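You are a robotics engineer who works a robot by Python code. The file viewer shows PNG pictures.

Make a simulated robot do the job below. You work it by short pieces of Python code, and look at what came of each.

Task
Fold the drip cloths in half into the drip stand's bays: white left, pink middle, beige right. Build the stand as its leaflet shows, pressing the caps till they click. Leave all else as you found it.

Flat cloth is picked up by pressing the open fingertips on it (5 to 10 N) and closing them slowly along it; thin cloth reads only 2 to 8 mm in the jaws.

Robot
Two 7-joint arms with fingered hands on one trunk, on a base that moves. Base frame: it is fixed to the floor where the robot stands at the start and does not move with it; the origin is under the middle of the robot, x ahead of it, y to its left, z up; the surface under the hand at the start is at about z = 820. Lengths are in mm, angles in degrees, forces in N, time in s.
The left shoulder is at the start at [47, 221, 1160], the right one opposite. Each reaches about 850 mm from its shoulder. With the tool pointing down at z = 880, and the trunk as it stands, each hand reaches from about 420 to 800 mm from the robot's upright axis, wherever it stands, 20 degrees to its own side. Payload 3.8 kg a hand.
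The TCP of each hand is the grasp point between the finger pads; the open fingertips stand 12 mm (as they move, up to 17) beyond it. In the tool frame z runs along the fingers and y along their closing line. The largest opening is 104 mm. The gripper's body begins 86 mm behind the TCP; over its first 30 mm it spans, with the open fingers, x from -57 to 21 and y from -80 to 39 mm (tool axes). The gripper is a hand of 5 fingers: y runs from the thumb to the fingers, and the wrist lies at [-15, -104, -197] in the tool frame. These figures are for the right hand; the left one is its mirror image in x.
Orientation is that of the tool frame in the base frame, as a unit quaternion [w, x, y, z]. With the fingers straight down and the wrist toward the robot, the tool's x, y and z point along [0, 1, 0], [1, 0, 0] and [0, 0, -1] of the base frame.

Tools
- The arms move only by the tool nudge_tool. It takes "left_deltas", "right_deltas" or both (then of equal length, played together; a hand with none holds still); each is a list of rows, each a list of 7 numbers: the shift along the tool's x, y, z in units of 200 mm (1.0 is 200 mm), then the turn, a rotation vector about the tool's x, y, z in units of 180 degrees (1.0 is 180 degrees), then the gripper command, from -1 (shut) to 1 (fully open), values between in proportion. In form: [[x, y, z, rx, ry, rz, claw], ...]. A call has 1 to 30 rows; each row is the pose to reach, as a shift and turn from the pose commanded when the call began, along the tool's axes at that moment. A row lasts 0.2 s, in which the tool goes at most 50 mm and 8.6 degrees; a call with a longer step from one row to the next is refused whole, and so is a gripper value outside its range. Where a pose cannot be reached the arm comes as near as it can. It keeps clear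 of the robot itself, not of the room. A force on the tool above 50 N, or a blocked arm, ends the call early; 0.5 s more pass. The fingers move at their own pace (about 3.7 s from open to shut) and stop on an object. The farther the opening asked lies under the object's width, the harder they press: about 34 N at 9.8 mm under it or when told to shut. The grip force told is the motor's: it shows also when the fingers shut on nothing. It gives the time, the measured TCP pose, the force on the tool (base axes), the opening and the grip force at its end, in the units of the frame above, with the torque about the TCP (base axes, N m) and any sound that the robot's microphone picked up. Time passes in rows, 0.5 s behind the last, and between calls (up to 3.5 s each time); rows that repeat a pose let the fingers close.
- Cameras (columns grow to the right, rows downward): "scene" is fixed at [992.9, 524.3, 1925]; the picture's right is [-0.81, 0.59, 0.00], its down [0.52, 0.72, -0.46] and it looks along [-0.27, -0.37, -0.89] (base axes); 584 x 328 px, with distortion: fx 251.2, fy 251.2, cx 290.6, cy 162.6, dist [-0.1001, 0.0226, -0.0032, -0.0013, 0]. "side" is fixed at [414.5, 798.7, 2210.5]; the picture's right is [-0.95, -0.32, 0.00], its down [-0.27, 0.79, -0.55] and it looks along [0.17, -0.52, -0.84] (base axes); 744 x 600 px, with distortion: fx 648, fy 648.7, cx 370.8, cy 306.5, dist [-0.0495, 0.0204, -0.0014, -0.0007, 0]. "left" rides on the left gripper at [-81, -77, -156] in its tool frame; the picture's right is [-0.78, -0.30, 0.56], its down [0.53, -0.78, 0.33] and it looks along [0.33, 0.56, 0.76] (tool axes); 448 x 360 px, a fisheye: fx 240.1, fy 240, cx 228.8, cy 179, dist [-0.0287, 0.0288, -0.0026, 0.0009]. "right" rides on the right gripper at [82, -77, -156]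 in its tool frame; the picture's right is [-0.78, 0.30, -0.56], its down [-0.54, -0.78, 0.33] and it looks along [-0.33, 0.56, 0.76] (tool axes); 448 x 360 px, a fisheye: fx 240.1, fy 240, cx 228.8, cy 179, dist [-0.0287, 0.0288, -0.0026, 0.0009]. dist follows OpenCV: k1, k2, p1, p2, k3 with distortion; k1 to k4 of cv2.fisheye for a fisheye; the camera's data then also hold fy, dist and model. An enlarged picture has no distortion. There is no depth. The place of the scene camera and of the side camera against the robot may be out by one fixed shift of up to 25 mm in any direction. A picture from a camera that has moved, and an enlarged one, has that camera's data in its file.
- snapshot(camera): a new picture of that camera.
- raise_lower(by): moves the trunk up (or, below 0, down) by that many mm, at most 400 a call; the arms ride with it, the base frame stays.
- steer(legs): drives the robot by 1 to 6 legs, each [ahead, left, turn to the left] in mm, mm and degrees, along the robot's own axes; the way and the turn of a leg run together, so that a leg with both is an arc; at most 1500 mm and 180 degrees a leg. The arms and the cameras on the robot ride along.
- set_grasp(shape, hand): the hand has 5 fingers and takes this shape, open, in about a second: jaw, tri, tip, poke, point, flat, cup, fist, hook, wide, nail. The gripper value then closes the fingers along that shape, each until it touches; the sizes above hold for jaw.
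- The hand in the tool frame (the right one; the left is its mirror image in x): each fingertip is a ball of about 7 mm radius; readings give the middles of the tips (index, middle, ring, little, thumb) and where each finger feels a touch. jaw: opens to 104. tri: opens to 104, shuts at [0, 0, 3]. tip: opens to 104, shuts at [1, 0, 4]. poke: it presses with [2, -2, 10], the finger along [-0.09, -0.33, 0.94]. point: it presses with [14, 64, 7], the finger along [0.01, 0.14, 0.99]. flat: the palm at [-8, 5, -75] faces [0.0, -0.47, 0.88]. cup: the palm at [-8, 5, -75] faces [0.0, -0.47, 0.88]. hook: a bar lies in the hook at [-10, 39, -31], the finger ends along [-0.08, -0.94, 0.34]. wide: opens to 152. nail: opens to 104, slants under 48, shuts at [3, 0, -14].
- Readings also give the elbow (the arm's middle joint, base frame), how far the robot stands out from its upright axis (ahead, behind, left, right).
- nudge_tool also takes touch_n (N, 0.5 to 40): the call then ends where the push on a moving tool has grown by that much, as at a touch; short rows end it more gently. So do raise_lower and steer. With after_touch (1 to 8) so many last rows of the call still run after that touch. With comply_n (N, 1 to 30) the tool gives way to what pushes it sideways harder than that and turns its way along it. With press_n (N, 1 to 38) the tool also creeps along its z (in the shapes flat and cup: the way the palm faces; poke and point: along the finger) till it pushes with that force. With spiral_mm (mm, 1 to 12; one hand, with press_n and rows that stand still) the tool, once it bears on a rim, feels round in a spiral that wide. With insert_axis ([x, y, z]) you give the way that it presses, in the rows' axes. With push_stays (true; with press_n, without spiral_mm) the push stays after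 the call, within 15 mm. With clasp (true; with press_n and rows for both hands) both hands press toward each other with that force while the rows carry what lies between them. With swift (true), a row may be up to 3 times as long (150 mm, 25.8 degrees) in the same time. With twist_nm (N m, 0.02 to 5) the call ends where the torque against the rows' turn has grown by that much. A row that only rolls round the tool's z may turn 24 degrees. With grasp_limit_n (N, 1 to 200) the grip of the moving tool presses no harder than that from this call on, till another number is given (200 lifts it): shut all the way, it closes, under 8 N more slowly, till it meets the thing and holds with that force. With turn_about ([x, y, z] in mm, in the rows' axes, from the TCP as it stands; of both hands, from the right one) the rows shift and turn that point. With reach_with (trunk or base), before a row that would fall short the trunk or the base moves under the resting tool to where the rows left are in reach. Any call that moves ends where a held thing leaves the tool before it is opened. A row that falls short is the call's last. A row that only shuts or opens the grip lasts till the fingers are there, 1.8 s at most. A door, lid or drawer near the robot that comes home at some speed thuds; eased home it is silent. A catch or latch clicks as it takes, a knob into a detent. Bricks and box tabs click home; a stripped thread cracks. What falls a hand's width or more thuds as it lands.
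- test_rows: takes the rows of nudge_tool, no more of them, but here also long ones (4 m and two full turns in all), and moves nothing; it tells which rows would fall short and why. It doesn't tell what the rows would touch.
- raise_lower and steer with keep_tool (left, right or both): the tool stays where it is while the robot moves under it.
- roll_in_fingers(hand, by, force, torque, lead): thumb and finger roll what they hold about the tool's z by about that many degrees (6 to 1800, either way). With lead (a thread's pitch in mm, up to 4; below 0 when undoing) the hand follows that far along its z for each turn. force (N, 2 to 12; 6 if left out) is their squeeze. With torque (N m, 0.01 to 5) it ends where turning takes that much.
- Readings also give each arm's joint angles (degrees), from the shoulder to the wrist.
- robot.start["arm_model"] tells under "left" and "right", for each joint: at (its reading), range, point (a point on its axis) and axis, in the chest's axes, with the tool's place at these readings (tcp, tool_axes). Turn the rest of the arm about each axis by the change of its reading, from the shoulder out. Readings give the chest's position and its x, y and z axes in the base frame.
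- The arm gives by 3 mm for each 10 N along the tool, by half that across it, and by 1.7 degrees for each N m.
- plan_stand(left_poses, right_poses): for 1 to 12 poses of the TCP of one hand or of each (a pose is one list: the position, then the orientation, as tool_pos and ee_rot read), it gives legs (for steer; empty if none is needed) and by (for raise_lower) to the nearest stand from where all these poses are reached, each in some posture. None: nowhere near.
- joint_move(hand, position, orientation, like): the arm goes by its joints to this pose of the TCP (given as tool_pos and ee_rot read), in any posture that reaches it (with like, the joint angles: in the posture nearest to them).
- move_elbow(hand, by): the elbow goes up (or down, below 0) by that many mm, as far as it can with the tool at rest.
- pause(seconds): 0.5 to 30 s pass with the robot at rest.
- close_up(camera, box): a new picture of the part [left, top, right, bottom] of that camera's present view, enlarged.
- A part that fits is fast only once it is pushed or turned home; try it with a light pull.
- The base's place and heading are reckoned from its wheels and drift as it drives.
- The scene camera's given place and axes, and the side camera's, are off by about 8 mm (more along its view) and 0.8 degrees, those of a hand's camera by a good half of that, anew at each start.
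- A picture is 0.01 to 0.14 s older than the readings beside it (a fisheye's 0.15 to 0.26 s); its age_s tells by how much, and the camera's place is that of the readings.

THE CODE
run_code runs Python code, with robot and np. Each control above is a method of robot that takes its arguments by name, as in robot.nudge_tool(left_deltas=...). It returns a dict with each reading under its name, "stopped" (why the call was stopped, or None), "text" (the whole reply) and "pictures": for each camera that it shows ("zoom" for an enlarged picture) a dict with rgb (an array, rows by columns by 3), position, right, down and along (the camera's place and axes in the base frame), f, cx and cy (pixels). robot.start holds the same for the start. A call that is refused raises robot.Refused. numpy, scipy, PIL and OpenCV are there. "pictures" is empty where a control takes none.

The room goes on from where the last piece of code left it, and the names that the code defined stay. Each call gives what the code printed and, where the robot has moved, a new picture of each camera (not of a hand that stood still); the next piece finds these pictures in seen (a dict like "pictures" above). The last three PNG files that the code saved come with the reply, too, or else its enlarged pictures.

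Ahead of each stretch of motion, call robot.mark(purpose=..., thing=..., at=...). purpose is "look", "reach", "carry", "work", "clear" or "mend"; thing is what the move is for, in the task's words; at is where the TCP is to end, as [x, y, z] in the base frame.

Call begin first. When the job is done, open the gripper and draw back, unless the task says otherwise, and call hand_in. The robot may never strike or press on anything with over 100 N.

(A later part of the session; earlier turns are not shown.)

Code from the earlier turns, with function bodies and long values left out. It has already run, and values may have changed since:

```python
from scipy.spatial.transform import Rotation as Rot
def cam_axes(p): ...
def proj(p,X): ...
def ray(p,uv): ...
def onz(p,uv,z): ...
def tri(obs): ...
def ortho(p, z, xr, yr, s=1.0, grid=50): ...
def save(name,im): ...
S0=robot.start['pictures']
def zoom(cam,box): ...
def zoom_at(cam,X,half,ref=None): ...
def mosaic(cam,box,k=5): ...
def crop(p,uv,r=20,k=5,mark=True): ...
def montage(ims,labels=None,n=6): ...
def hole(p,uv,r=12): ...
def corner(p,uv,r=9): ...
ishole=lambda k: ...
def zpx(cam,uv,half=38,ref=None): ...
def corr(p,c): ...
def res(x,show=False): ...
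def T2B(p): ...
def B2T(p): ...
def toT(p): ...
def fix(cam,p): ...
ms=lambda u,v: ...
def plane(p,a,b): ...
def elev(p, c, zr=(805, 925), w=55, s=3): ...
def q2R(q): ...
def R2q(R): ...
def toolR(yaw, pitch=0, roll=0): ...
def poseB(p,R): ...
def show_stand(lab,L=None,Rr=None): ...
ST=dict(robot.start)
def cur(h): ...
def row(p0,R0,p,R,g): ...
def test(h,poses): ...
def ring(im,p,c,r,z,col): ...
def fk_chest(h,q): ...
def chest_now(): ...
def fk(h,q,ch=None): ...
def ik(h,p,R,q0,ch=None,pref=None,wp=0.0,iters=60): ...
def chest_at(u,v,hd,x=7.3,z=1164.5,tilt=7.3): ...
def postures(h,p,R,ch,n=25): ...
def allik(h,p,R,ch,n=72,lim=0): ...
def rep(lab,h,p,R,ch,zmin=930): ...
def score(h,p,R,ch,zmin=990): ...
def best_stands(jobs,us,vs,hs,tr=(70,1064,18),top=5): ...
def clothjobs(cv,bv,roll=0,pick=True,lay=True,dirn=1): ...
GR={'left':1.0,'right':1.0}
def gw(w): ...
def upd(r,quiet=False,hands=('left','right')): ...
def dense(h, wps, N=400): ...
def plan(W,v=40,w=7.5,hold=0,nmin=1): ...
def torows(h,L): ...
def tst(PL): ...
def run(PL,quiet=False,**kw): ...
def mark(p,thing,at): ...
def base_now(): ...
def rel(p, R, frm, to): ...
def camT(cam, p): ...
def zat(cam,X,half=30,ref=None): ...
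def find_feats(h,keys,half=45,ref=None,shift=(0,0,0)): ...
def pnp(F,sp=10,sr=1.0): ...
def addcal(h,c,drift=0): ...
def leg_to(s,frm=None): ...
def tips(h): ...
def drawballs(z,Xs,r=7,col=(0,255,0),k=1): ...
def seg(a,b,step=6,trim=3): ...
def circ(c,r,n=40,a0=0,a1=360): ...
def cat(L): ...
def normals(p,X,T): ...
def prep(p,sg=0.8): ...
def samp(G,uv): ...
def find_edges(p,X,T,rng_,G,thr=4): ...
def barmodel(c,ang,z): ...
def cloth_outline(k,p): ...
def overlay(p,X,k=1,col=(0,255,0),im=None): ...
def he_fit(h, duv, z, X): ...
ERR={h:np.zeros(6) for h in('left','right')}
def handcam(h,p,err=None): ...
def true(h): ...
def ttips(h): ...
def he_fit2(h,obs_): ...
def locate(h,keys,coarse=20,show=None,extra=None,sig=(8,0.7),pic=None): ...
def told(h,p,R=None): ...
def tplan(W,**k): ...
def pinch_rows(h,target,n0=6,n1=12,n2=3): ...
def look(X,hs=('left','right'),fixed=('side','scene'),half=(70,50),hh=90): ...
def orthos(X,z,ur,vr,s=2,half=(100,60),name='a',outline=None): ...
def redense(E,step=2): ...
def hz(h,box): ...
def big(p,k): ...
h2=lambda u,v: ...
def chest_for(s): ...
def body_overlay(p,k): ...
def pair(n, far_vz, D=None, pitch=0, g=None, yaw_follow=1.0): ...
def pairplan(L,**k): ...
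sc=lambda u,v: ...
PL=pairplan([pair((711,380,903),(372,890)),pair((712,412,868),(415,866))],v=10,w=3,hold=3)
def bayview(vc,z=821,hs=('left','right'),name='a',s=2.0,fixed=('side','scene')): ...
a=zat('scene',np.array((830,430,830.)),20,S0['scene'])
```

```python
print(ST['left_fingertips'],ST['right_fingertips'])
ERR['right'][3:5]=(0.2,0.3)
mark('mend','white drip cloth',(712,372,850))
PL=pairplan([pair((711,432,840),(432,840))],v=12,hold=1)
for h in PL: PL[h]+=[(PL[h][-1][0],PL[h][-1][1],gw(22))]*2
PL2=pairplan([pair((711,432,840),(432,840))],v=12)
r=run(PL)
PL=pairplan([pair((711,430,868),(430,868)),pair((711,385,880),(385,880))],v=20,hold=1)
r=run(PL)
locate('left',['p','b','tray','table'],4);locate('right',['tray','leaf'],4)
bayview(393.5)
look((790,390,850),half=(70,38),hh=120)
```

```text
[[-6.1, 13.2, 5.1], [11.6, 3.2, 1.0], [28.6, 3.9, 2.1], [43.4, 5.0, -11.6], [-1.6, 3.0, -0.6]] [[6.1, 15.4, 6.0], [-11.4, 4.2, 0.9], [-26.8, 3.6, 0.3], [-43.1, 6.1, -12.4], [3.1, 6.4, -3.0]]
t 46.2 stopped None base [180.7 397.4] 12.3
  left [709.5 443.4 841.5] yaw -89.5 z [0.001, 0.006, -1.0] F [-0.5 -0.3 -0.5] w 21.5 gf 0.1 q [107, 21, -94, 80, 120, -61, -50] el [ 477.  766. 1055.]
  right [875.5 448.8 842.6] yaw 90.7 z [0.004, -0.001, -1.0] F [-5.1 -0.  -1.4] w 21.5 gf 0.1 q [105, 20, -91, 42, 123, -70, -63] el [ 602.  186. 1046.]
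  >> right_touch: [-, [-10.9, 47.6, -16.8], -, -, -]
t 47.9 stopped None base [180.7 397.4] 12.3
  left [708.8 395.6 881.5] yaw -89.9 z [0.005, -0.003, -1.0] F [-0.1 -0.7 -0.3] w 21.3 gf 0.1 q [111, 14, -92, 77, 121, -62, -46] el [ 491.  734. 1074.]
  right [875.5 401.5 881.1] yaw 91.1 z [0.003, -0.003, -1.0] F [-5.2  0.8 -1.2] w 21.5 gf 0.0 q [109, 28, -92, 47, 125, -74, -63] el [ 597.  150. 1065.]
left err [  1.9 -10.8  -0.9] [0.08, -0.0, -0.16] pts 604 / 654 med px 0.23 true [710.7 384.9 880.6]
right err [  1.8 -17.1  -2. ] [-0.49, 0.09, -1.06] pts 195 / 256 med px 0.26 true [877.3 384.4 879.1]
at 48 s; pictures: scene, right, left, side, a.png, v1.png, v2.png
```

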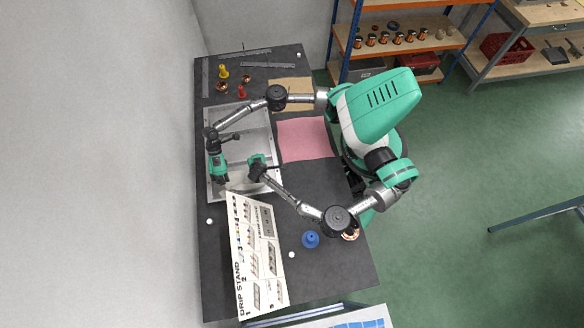

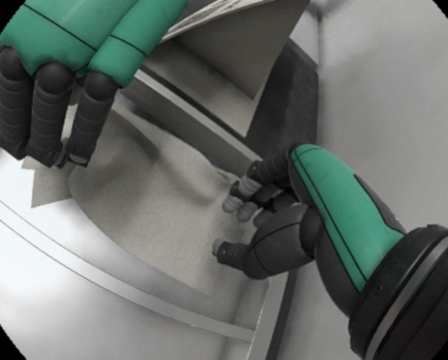

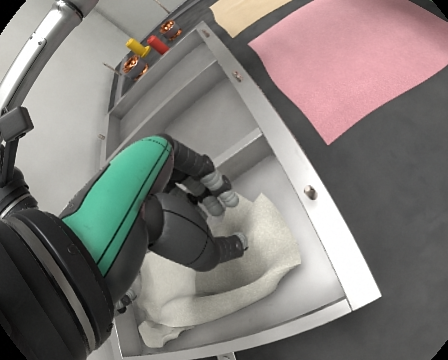

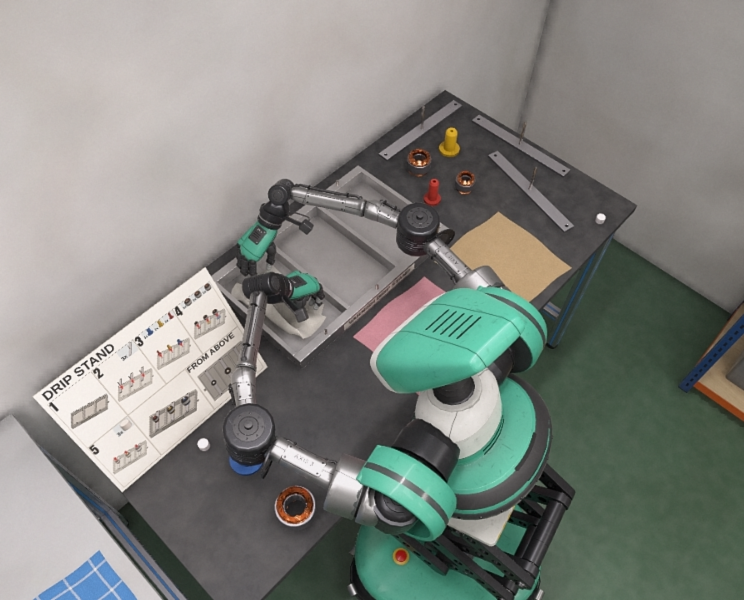

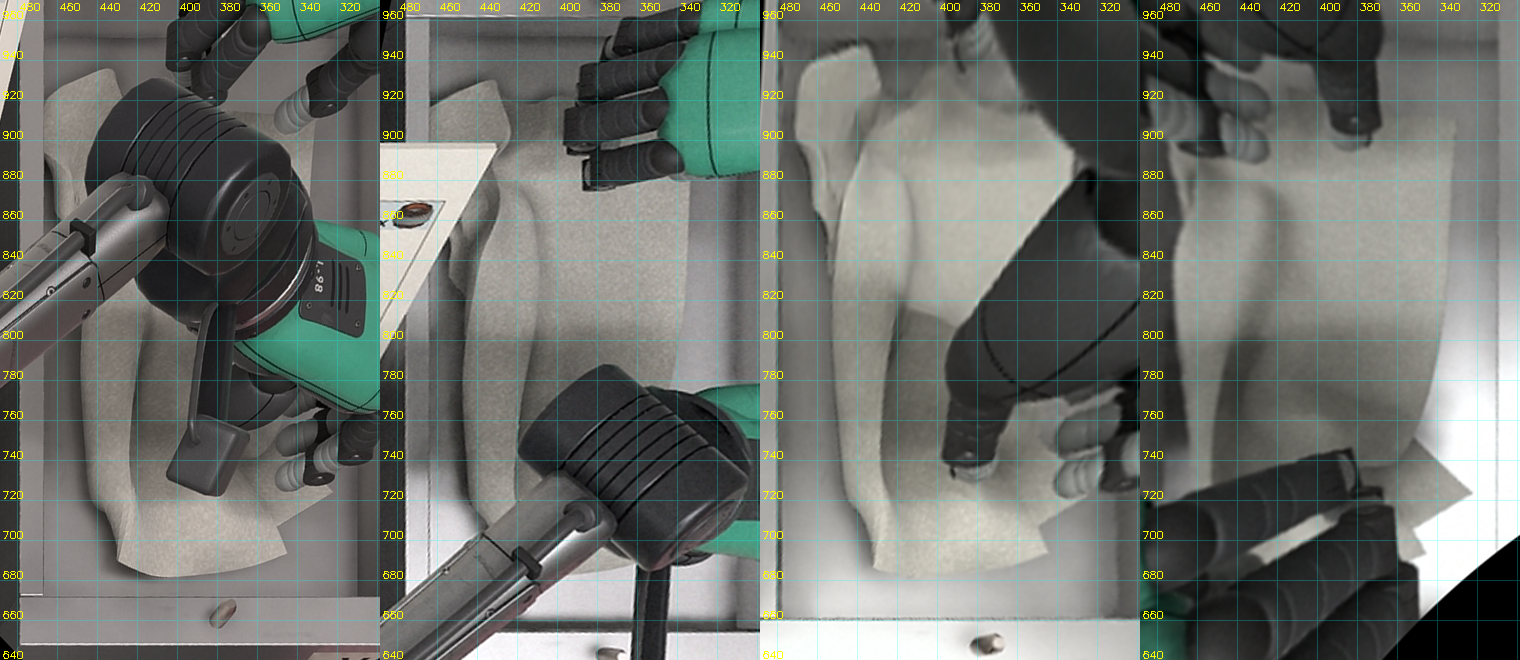

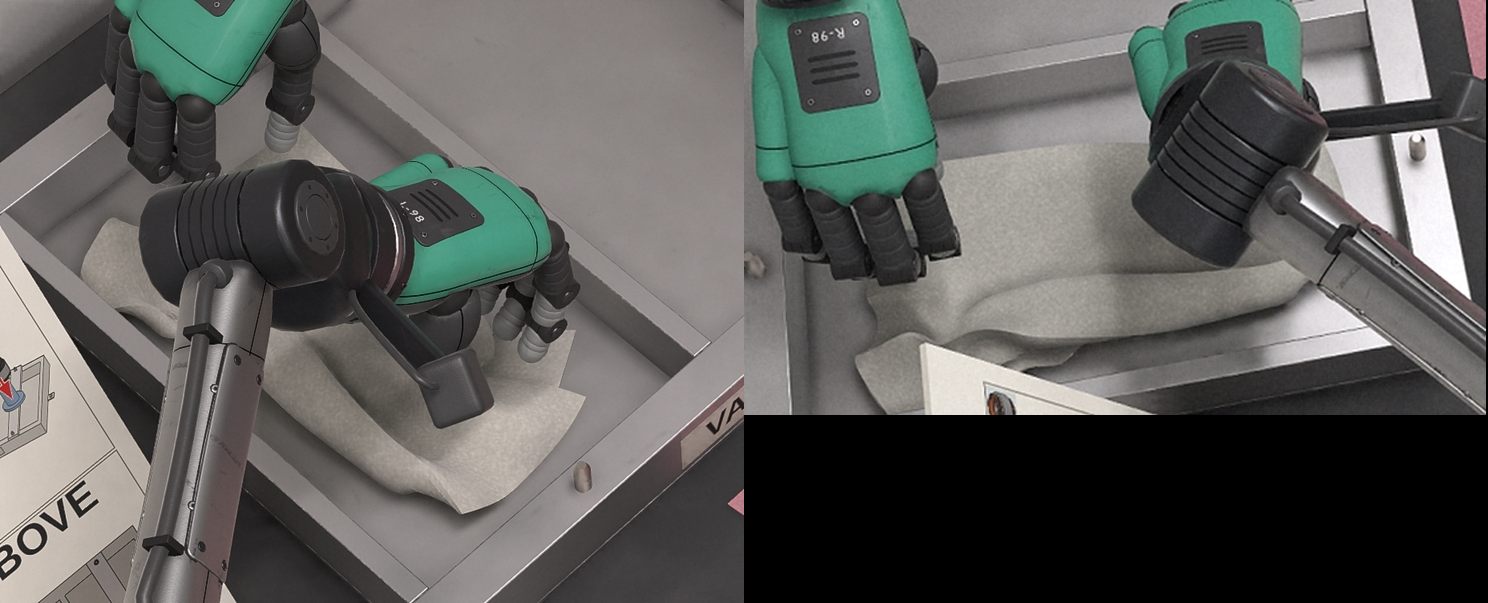

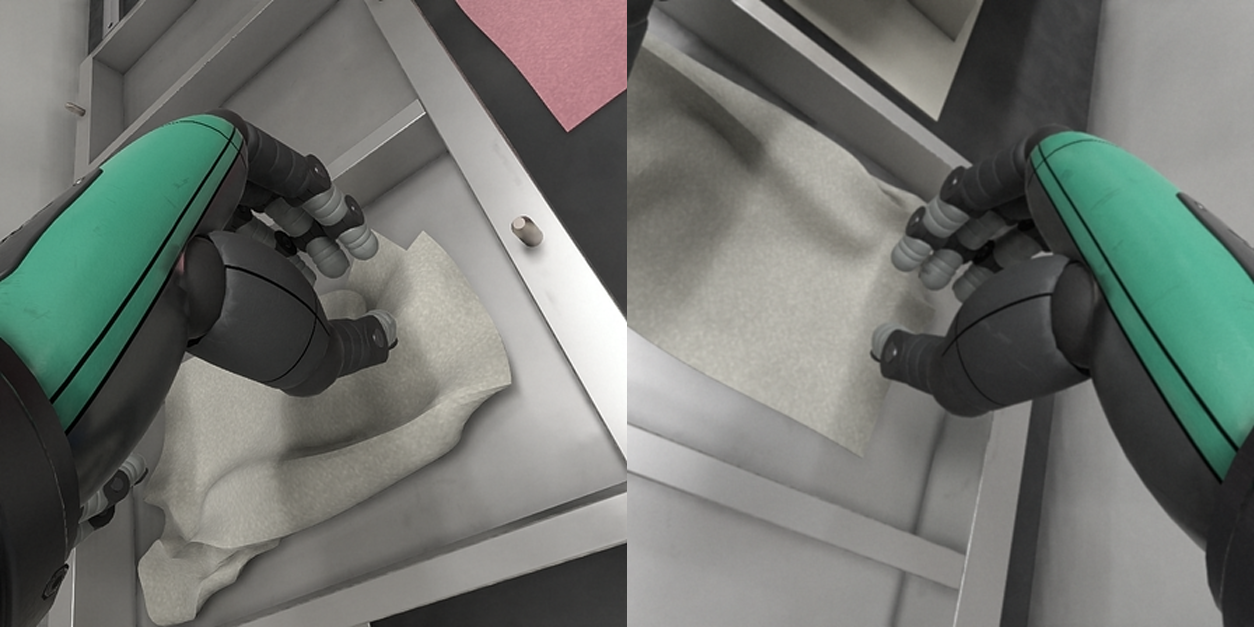

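```python
zr=hz('right',[15,110,135,230]);zl=hz('left',[190,160,310,280])
save('a',montage([big(zr,1.7),big(zl,1.7)],n=2))
zs=zat('side',np.array((720,360,825.)),32,S0['side']);save('b',zs['rgb'])
```

```text
at 48 s; pictures: a.png, b.png
```

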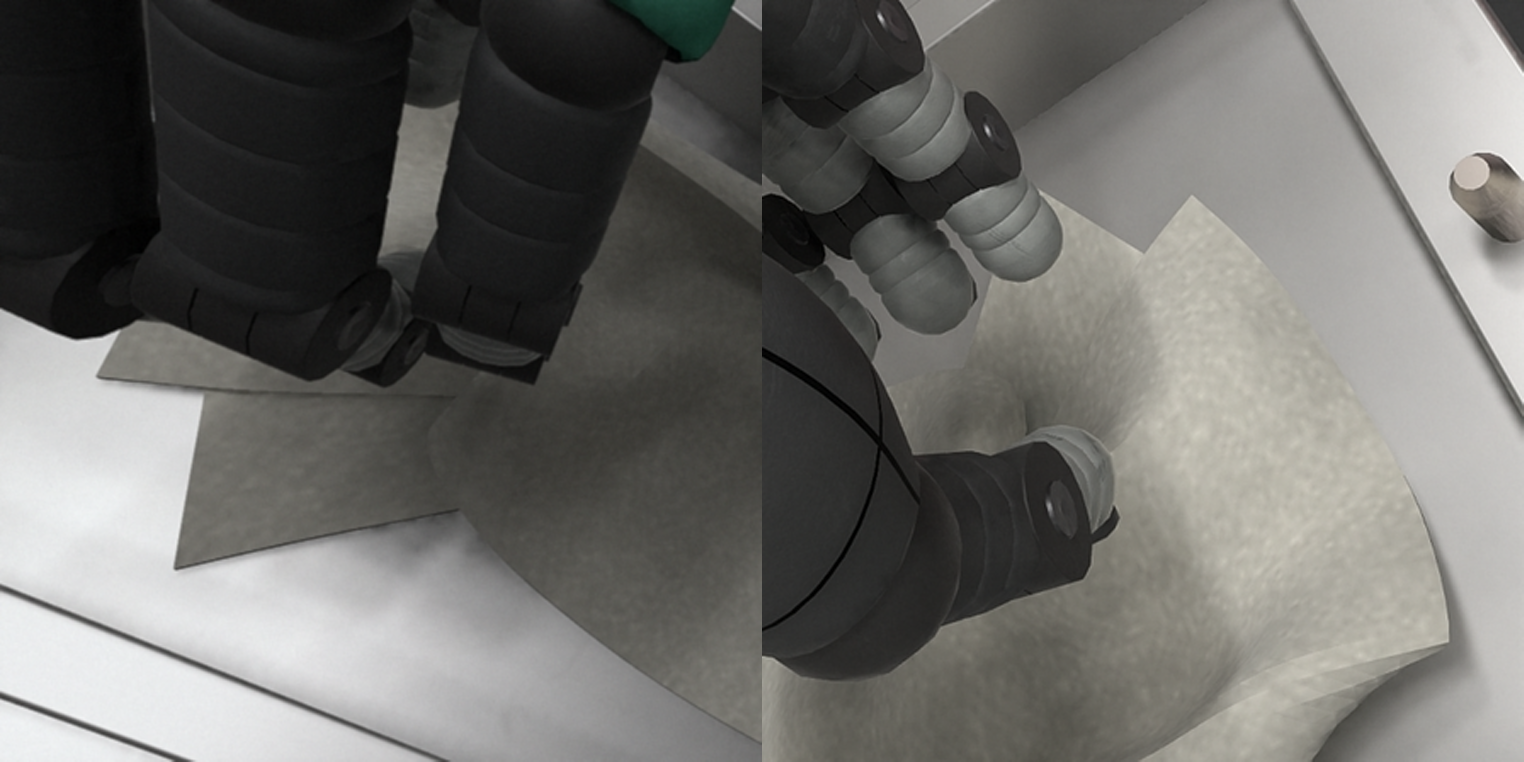

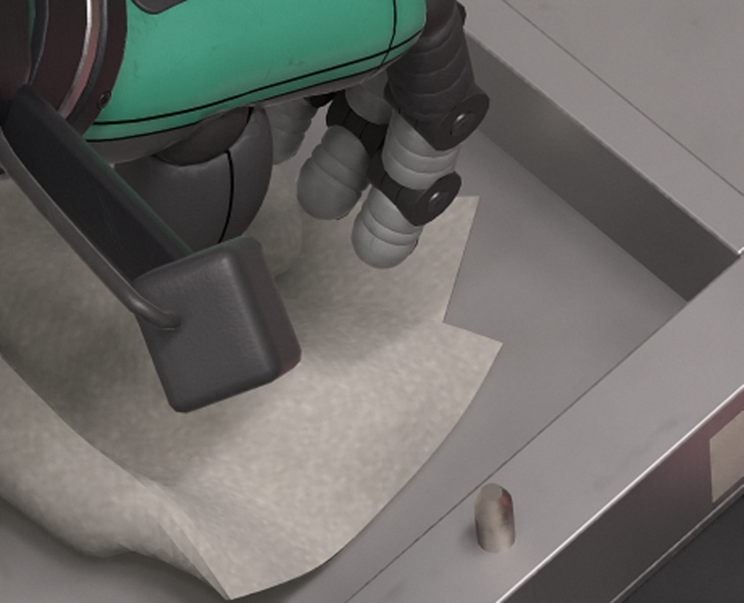

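```python
r=upd(robot.set_grasp(shape='tip',hand='left'),hands=('left',));GR['left']=1.0;print(ST['left_fingertips'])
PL=tplan({'left':[((694,374,880),toolR(-75),gw(24))],'right':[((872,362,872),toolR(91),gw(24))]},v=20,hold=8)
for h in PL: PL[h]=[(p,R,gw(24)) for p,R,g in PL[h]]
r=run(PL);print(ST['left_fingertips'],ST['right_fingertips'])
locate('left',['p','b','tray','table'],4);locate('right',['tray','leaf'],4)
ims=[]
for h in('left','right'):
    T_=ttips(h);z=handcam(h,zoom(h,[170,150,300,280]));im=drawballs(z,T_,k=1.6);T2=T_.copy();T2[:,2]=821;overlay(z,T2,1.6,(255,0,0),im);ims.append(im)
save('a',montage(ims,n=2))
```

```text
t 48.8 stopped None base [180.7 397.4] 12.3
  left [708.7 395.7 881.3] yaw -89.9 z [0.002, -0.002, -1.0] F [-0.3 -0.4 -0.4] w 92.2 gf 0.1 q [111, 14, -92, 77, 121, -62, -46] el [ 490.  734. 1074.]
[[-0.9, 58.0, 2.7], [9.6, -5.3, -42.4], [25.4, -7.8, -51.7], [35.6, -8.5, -58.9], [-0.2, -57.6, 2.5]]
t 51.5 stopped None base [180.7 397.4] 12.3
  left [692.1 385.2 880.5] yaw -74.8 z [0.003, -0.003, -1.0] F [-0.  -0.2 -0.7] w 24.1 gf 0.2 q [116, 18, -99, 89, 114, -50, -23] el [ 479.  752. 1100.]
  right [870.8 379.1 874.5] yaw 91.6 z [0.003, 0.005, -1.0] F [-5.1  0.4 -1.2] w 22.2 gf 0.1 q [108, 32, -92, 52, 125, -74, -64] el [ 593.  127. 1061.]
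[[0.1, 18.1, 4.8], [9.5, -3.9, -46.7], [24.5, -7.2, -56.2], [36.1, -7.8, -61.9], [0.1, -19.9, 2.6]] [[5.5, 18.2, 4.4], [-10.9, 19.2, 4.4], [-27.6, 20.0, 0.6], [-43.2, 20.9, -11.6], [-0.2, -20.4, 3.0]]
left err [  0.8 -11.1  -1.5] [-0.03, -0.02, -0.2] pts 581 / 646 med px 0.25 true [693.  374.1 879. ]
right err [  1.6 -17.6  -2.1] [0.02, -0.25, -1.13] pts 231 / 268 med px 0.23 true [872.4 361.5 872.4]
at 52 s; pictures: scene, right, left, side, a.png
```

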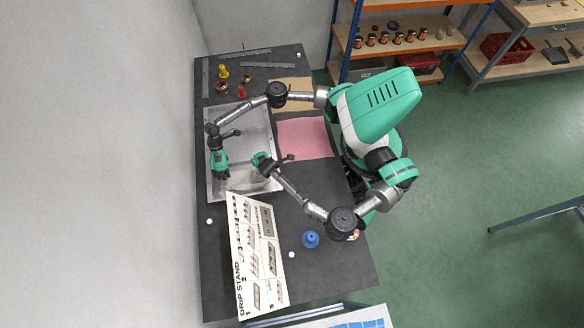

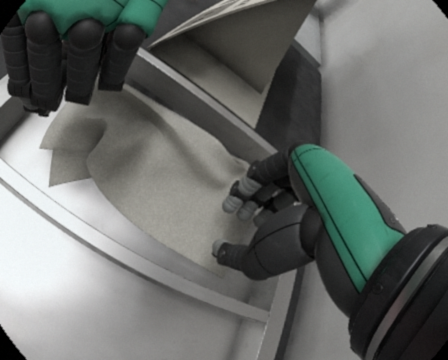

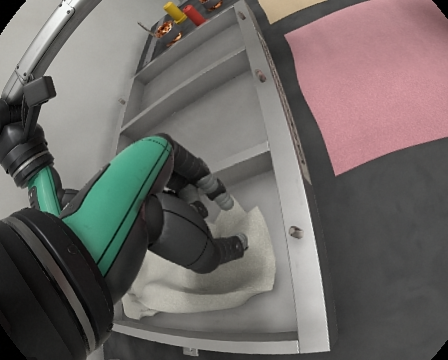

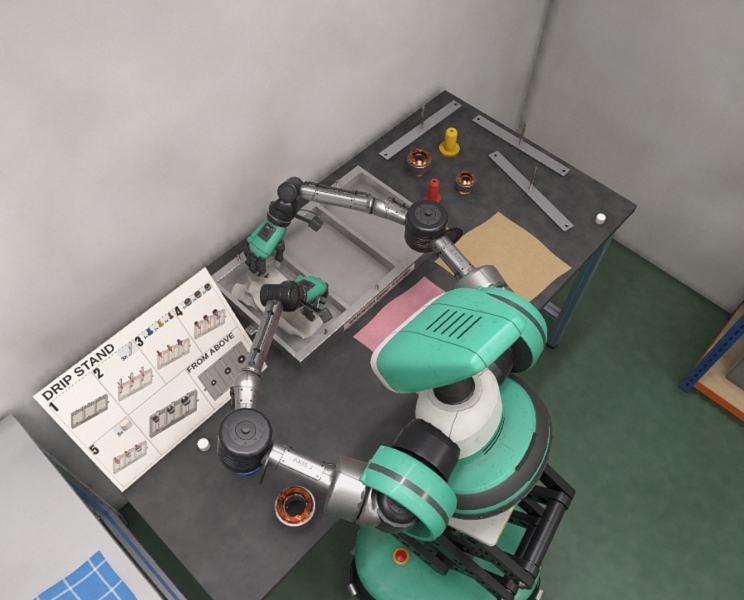

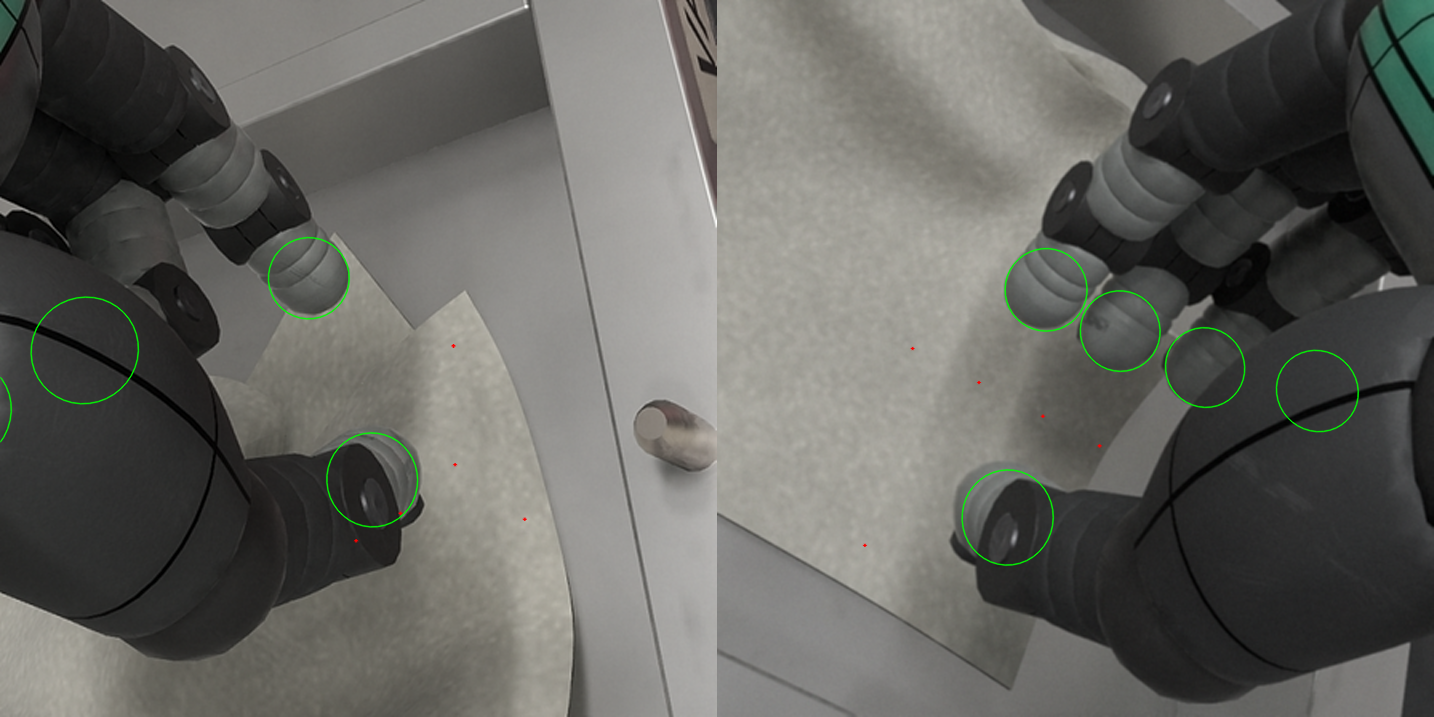

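```python
RL=toolR(-75,2.5);RR=toolR(90.5,2.5)
PL=tplan({'left':[((692.5,374,842),RL,None)],'right':[((874,361.5,839),RR,None)]},v=18)
run(PL,quiet=True)
PL={'left':pinch_rows('left',(692.5,374,RL),5,6,3),'right':pinch_rows('right',(874,361.5,RR),5,6,3)}
r=run(PL,press_n=6);print(ST['left_fingertips'],ST['right_fingertips'],true('left')[0],true('right')[0])
look((790,370,850),half=(70,38),hh=70)
```

```text
t 56.6 stopped stopped in row 10 (right hand): the held thing left the tool; the commanded pose is now the measured one base [180.8 397.4] 12.3
  left [691.4 384.2 832.2] yaw -74.5 z [0.011, -0.043, -0.999] F [ 0.3 -0.5  1.2] w 5.3 gf 10.4 q [112, 19, -101, 91, 111, -44, -24] el [ 481.  757. 1074.]
  right [872.5 380.2 832.6] yaw 91.2 z [-0.007, 0.048, -0.999] F [-5.1  0.3  0.3] w 4.4 gf 21.6 q [104, 32, -92, 51, 127, -70, -68] el [ 593.  126. 1040.]
  >> stopped in row 10 (right hand): the held thing left the tool; the commanded pose is now the measured one
[[-2.0, 4.5, 2.0], [8.0, -3.9, -58.1], [25.4, -5.7, -64.1], [37.4, -6.5, -70.5], [-0.6, -4.0, 0.8]] [[5.8, 6.2, 3.1], [-10.9, 5.3, 2.2], [-27.5, 3.9, 1.2], [-43.3, 7.0, -11.6], [0.0, 0.0, -1.7]] [692.2 373.1 830.7] [874.1 362.6 830.5]
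at 57 s; pictures: scene, right, left, side, v1.png, v2.png
```

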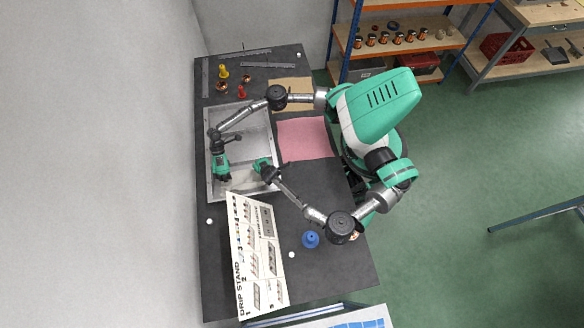

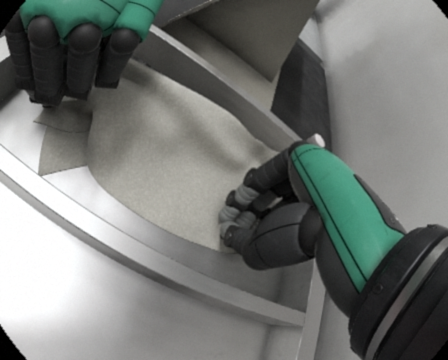

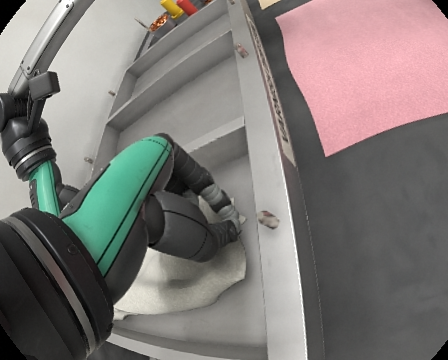

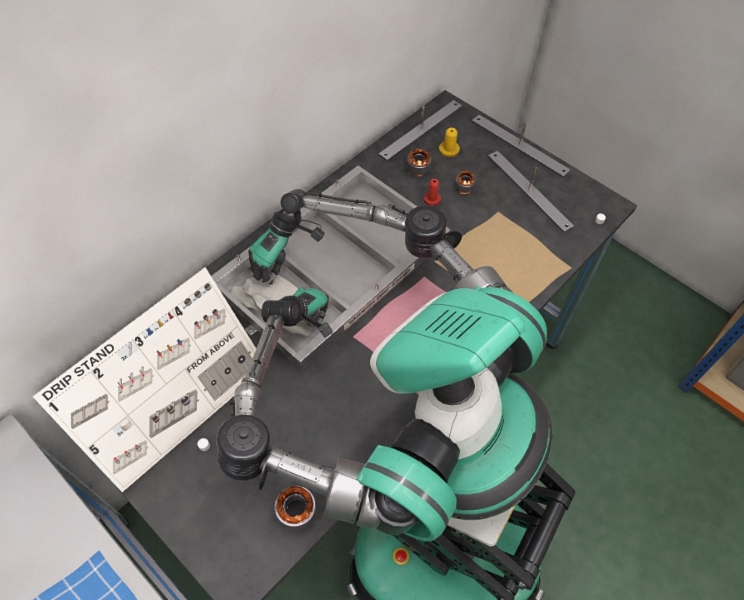

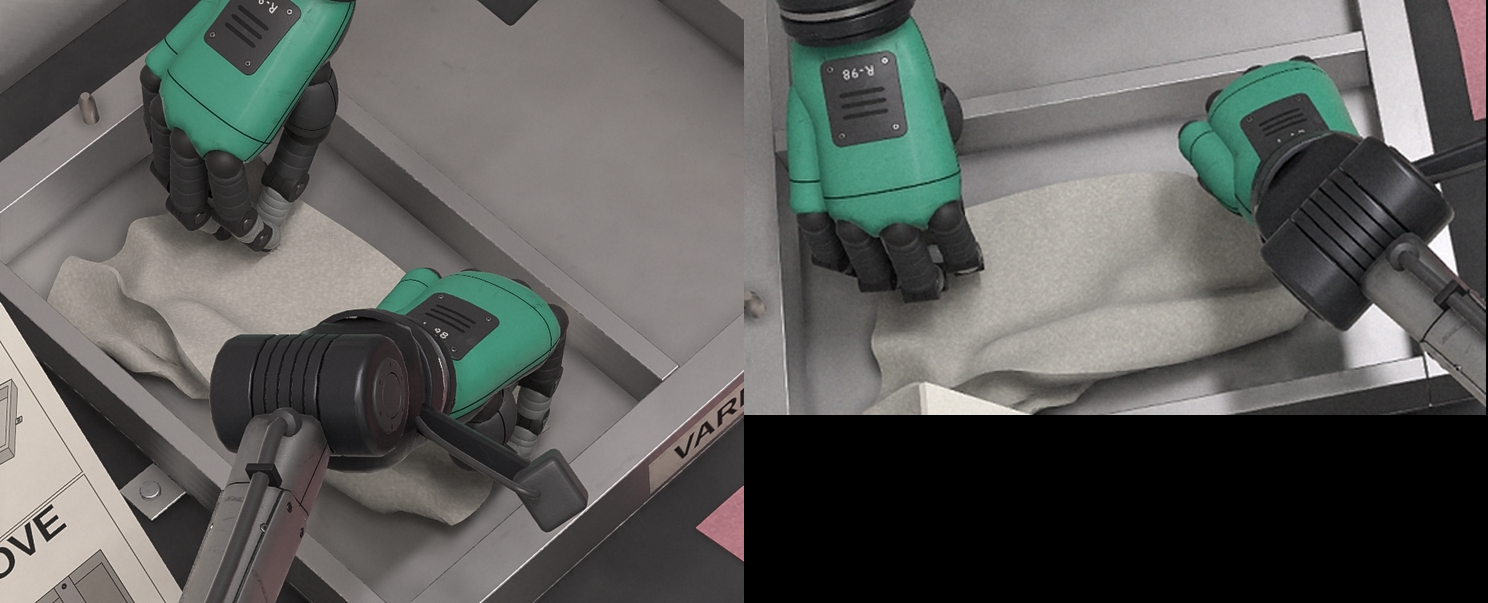

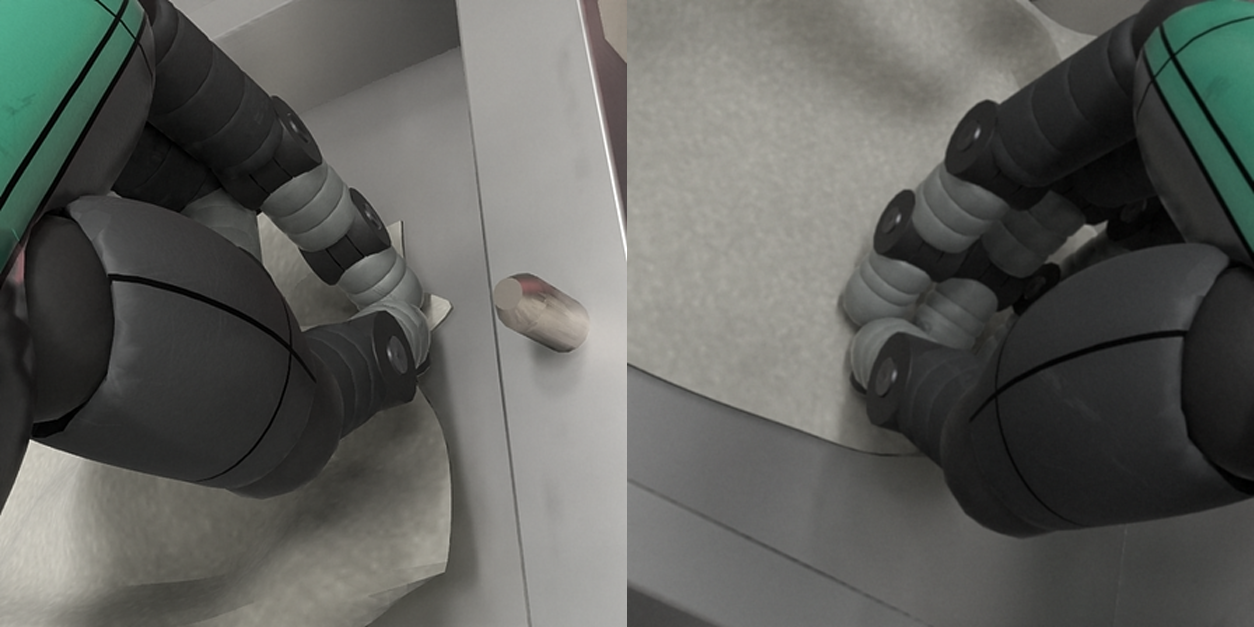

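```python
print(r['text'])
zl=hz('left',[205,190,275,260]);zs=zat('side',np.array((692,372,830.)),22,S0['side'])
save('a',montage([big(zl,1.35),zs['rgb']],n=2))
bayview(393.5,name='b')
```

```text
time: 56.6
left_tool_pos: [789.0, 55.6, 832.2]
left_ee_rot: [0.022, 0.996, -0.083, -0.002]
left_ft_force: [0.1, -0.6, 1.2]
left_mean force: [-0.39, -0.15, 3.99]
left_wrist_torque: [0.24, -0.08, 0.0]
left_grip_width: 5.3
left_gripper_force: 10.4
left_shape: tip
left_fingertips: [[-2.0, 4.5, 2.0], [8.0, -3.9, -58.1], [25.4, -5.7, -64.1], [37.4, -6.5, -70.5], [-0.6, -4.0, 0.8]]
left_joint angles: [111.9, 19.1, -101.2, 90.6, 111.2, -43.5, -23.6]
left_elbow: [755.9, 483.0, 1074.1]
right_tool_pos: [951.4, -24.6, 832.6]
right_ee_rot: [0.002, 0.206, 0.978, 0.024]
right_ft_force: [-4.5, 2.4, 0.3]
right_mean force: [-4.67, 2.21, 4.49]
right_wrist_torque: [-0.16, -0.62, -0.4]
right_grip_width: 4.4
right_gripper_force: 21.6
right_shape: jaw
right_fingertips: [[5.8, 6.2, 3.1], [-10.9, 5.3, 2.2], [-27.5, 3.9, 1.2], [-43.3, 7.0, -11.6], [0.0, 0.0, -1.7]]
right_joint angles: [104.0, 32.3, -91.9, 50.8, 127.4, -69.8, -68.2]
right_elbow: [590.8, -137.0, 1040.0]
left joints allow a turn about the tool's z of: [90.0, -180.0]
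right joints allow a turn about the tool's z of: [180.0, -20.0]
trunk travel left (down, up): [-137.0, 319.0]
robot x, y, heading: [332.0, 283.6, -12.7]
stands out: [740.0, 380.0, 360.0, 420.0]
chest position: [376.5, 273.8, 1056.9]
chest axes: [[0.9403, -0.216, -0.2631], [0.2239, 0.9746, -0.0001], [0.2565, -0.0588, 0.9648]]
stopped in row 10 (right hand): the held thing left the tool; the commanded pose is now the measured one
at 57 s; pictures: a.png, b.png
```

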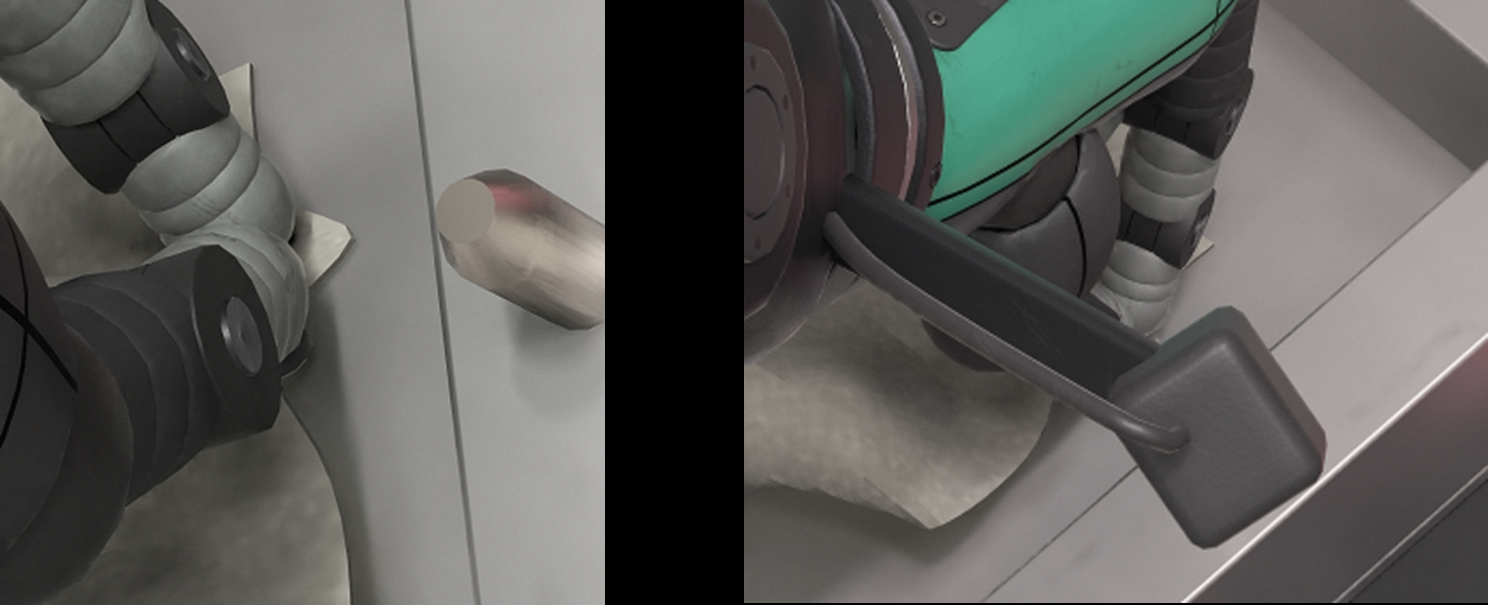

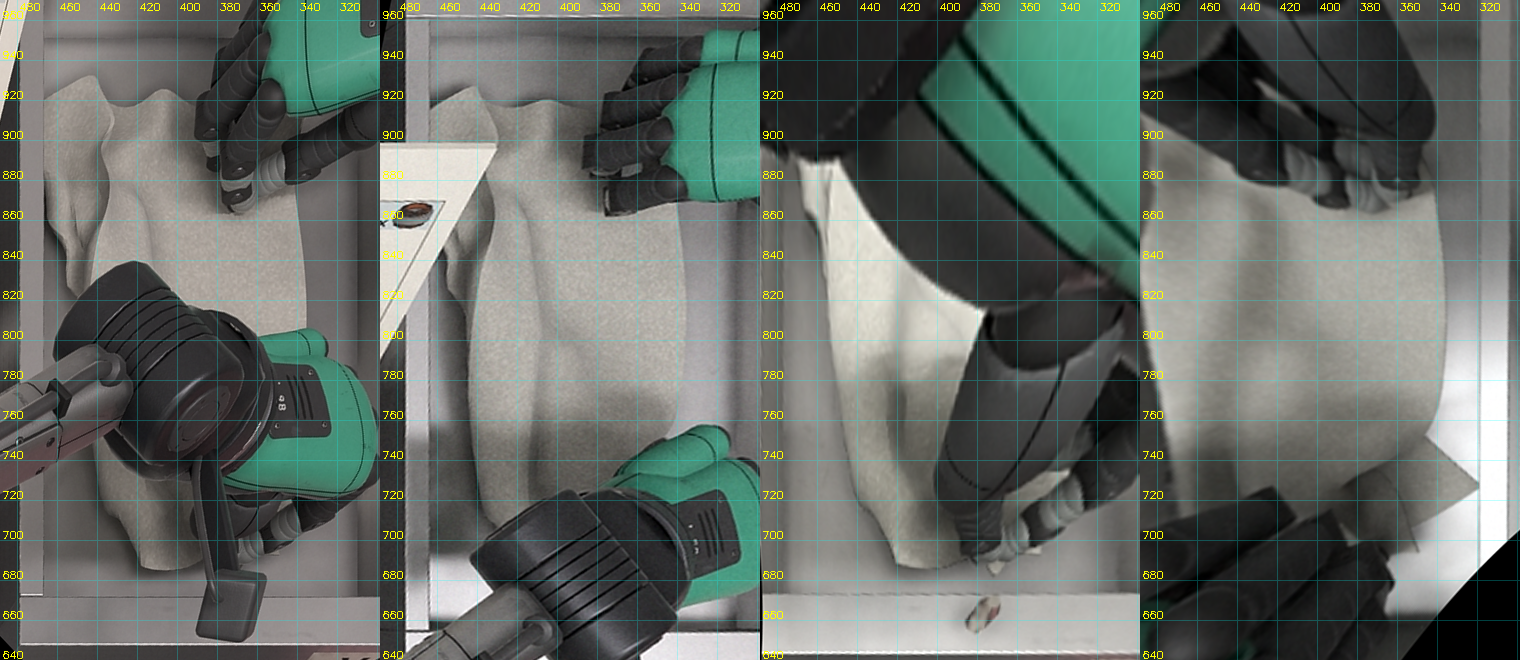

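```python
GR['left']=-1.0
mark('mend','white drip cloth',(897,378,831))
PL=tplan({'right':[((876,366,850),toolR(90.5),gw(20)),((890,378,884),toolR(90,0,-25),gw(50))]},v=20)
if tst(PL): run(PL)
r=upd(robot.set_grasp(shape='tip',hand='right'),hands=('right',));GR['right']=1.0
locate('right',['tray','leaf'],4,show='b');locate('left',['p','b','tray','table'],4)
bayview(393.5)
```

```text
test 6 rows: every row is in reach
t 58.3 stopped None base [180.7 397.4] 12.3
  right [888.5 395.6 884.9] yaw 91.2 z [0.418, 0.005, -0.908] F [-4.9 -0.1 -1.3] w 48.5 gf 0.1 q [112, 43, -97, 78, 110, -48, -59] el [ 574.   74. 1071.]
t 59.2 stopped None base [180.7 397.4] 12.3
  right [888.1 395.5 885. ] yaw 91.3 z [0.416, 0.007, -0.909] F [-5.1 -0.3 -1.2] w 96.7 gf 0.1 q [112, 43, -97, 78, 110, -48, -59] el [ 574.   74. 1071.]
right err [  3.2 -17.5  -0.8] [-0.14, 0.07, -0.95] pts 166 / 189 med px 0.16 true [891.3 378.  884.2]
left err [  1.2 -10.7  -1.3] [0.06, -0.12, -0.22] pts 468 / 535 med px 0.21 true [692.9 373.8 832. ]
at 62 s; pictures: scene, right, side, b.png, a.png
```

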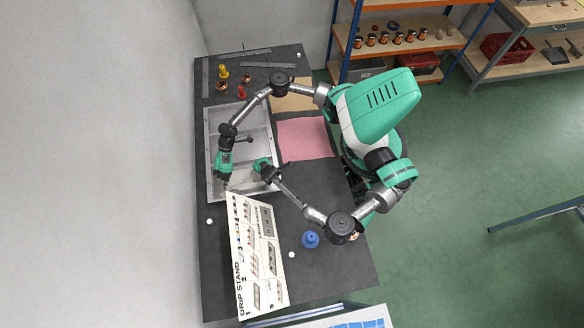

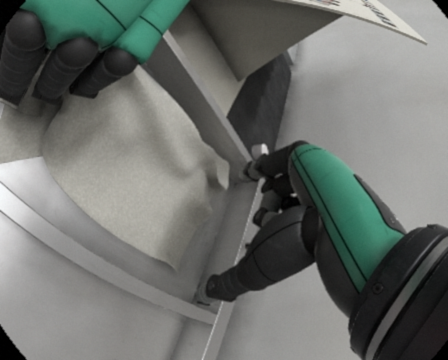

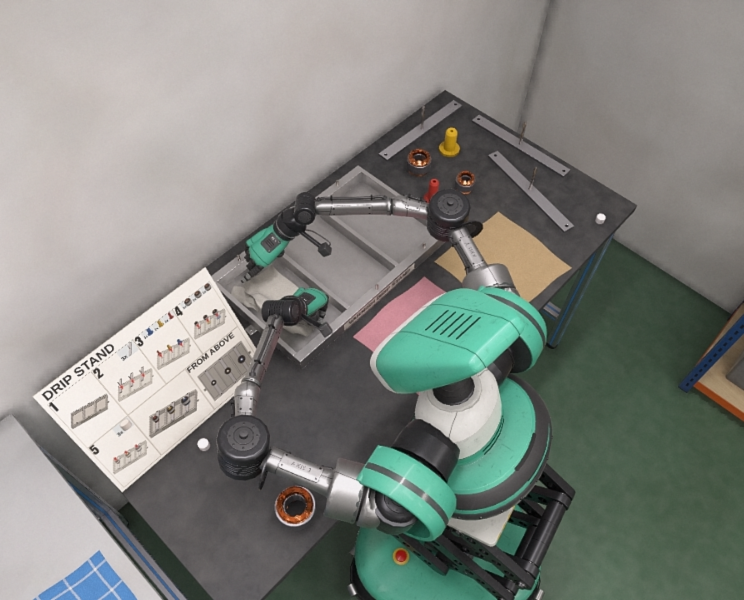

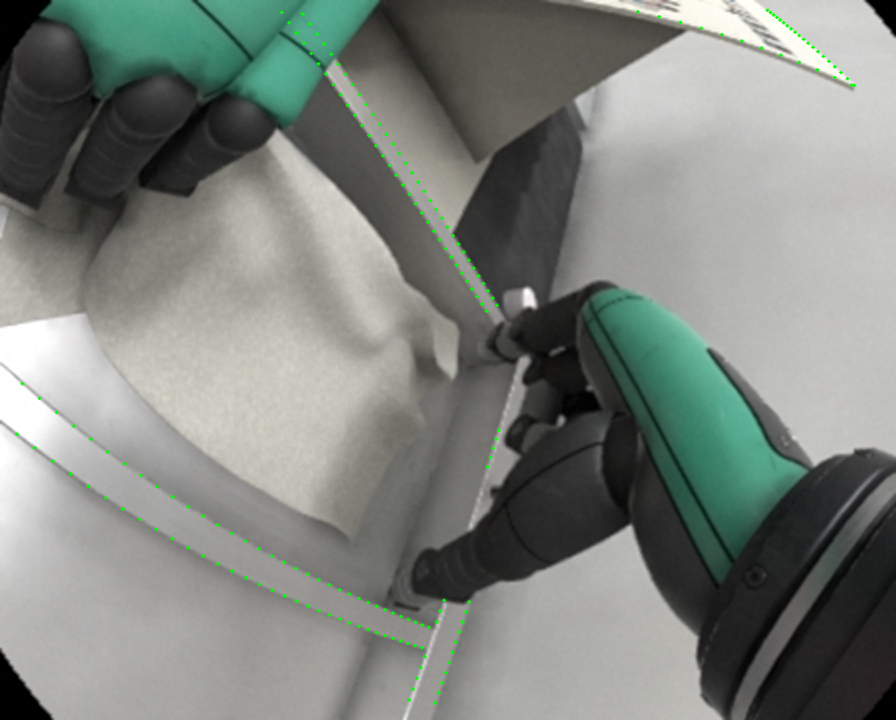

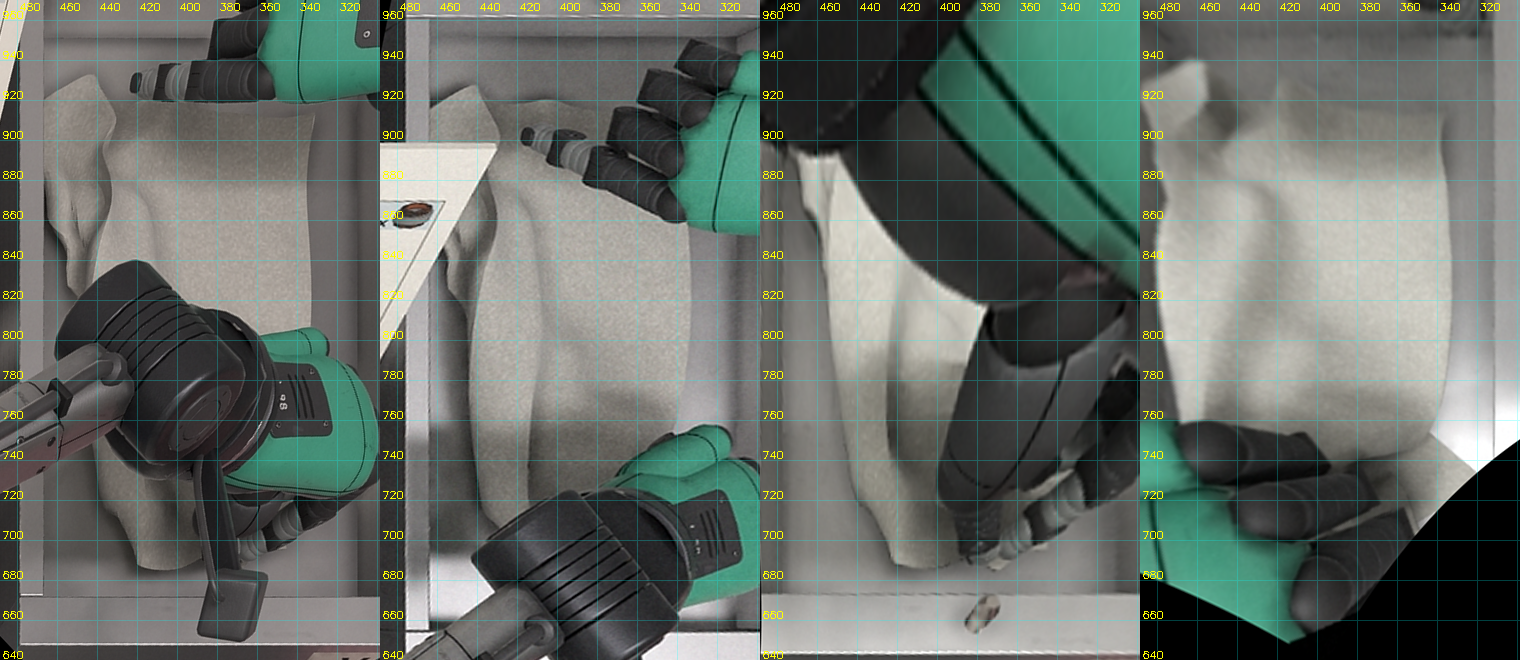

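```python
def toolRR(yaw,roll,pitch):  # lean about the closing line, then tip the closing line about the level axis
    a=np.radians(yaw);y=np.array([np.cos(a),np.sin(a),0]);x=np.cross(y,[0,0,-1.])
    return Rot.from_rotvec(-np.radians(pitch)*x).as_matrix()@toolR(yaw,0,roll)
RR=toolRR(90,-25,0.7)
PL=tplan({'right':[((895,370,878),RR,gw(36)),((896,366.5,843),RR,gw(36))]},v=9,hold=3)
PL['right']=[(p,R,gw(36)) for p,R,g in PL['right']]
run(PL);print(ST['right_fingertips'])
def wrench(h): return np.r_[B2T(ST[h+'_ft_force']),B2T(ST[h+'_wrist_torque'])]
w0=wrench('right');p,R=cur('right')
r=run({'right':[(p,R,gw(36))]*7},press_n=8);w=wrench('right')-w0;print(w[:3],w[3:].round(3).tolist(),'cop v',(w[3]/w[2]*1000).round(1),ST['right_fingertips'],true('right')[0])
```

```text
t 66.0 stopped None base [180.7 397.4] 12.3
  right [892.4 384.5 843.9] yaw 90.8 z [0.429, 0.025, -0.903] F [-5.   0.1 -0.9] w 37.0 gf 0.0 q [107, 45, -96, 78, 110, -44, -62] el [ 571.   66. 1049.]
[[0.0, 25.3, 3.3], [-9.5, -3.9, -46.8], [-25.3, -6.9, -55.4], [-37.8, -8.6, -62.7], [0.1, -26.3, 3.8]]
t 67.8 stopped None base [180.7 397.4] 12.3
  right [897.5 384.5 833.5] yaw 90.8 z [0.429, 0.025, -0.903] F [-5.2 -0.4  0.2] w 37.0 gf 0.1 q [106, 44, -95, 76, 110, -43, -64] el [ 573.   69. 1044.]
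  >> right_touch: [-, -, -, -, [4.0, -28.0, 12.4]]
[-0.2 -0.5  1.1] [0.018, 0.008, 0.01] cop v 16.5 [[0.0, 25.3, 3.3], [-9.5, -3.9, -46.8], [-25.3, -6.9, -55.4], [-37.8, -8.6, -62.7], [0.1, -26.3, 3.8]] [900.7 367.  832.7]
at 68 s; pictures: scene, right, side
```

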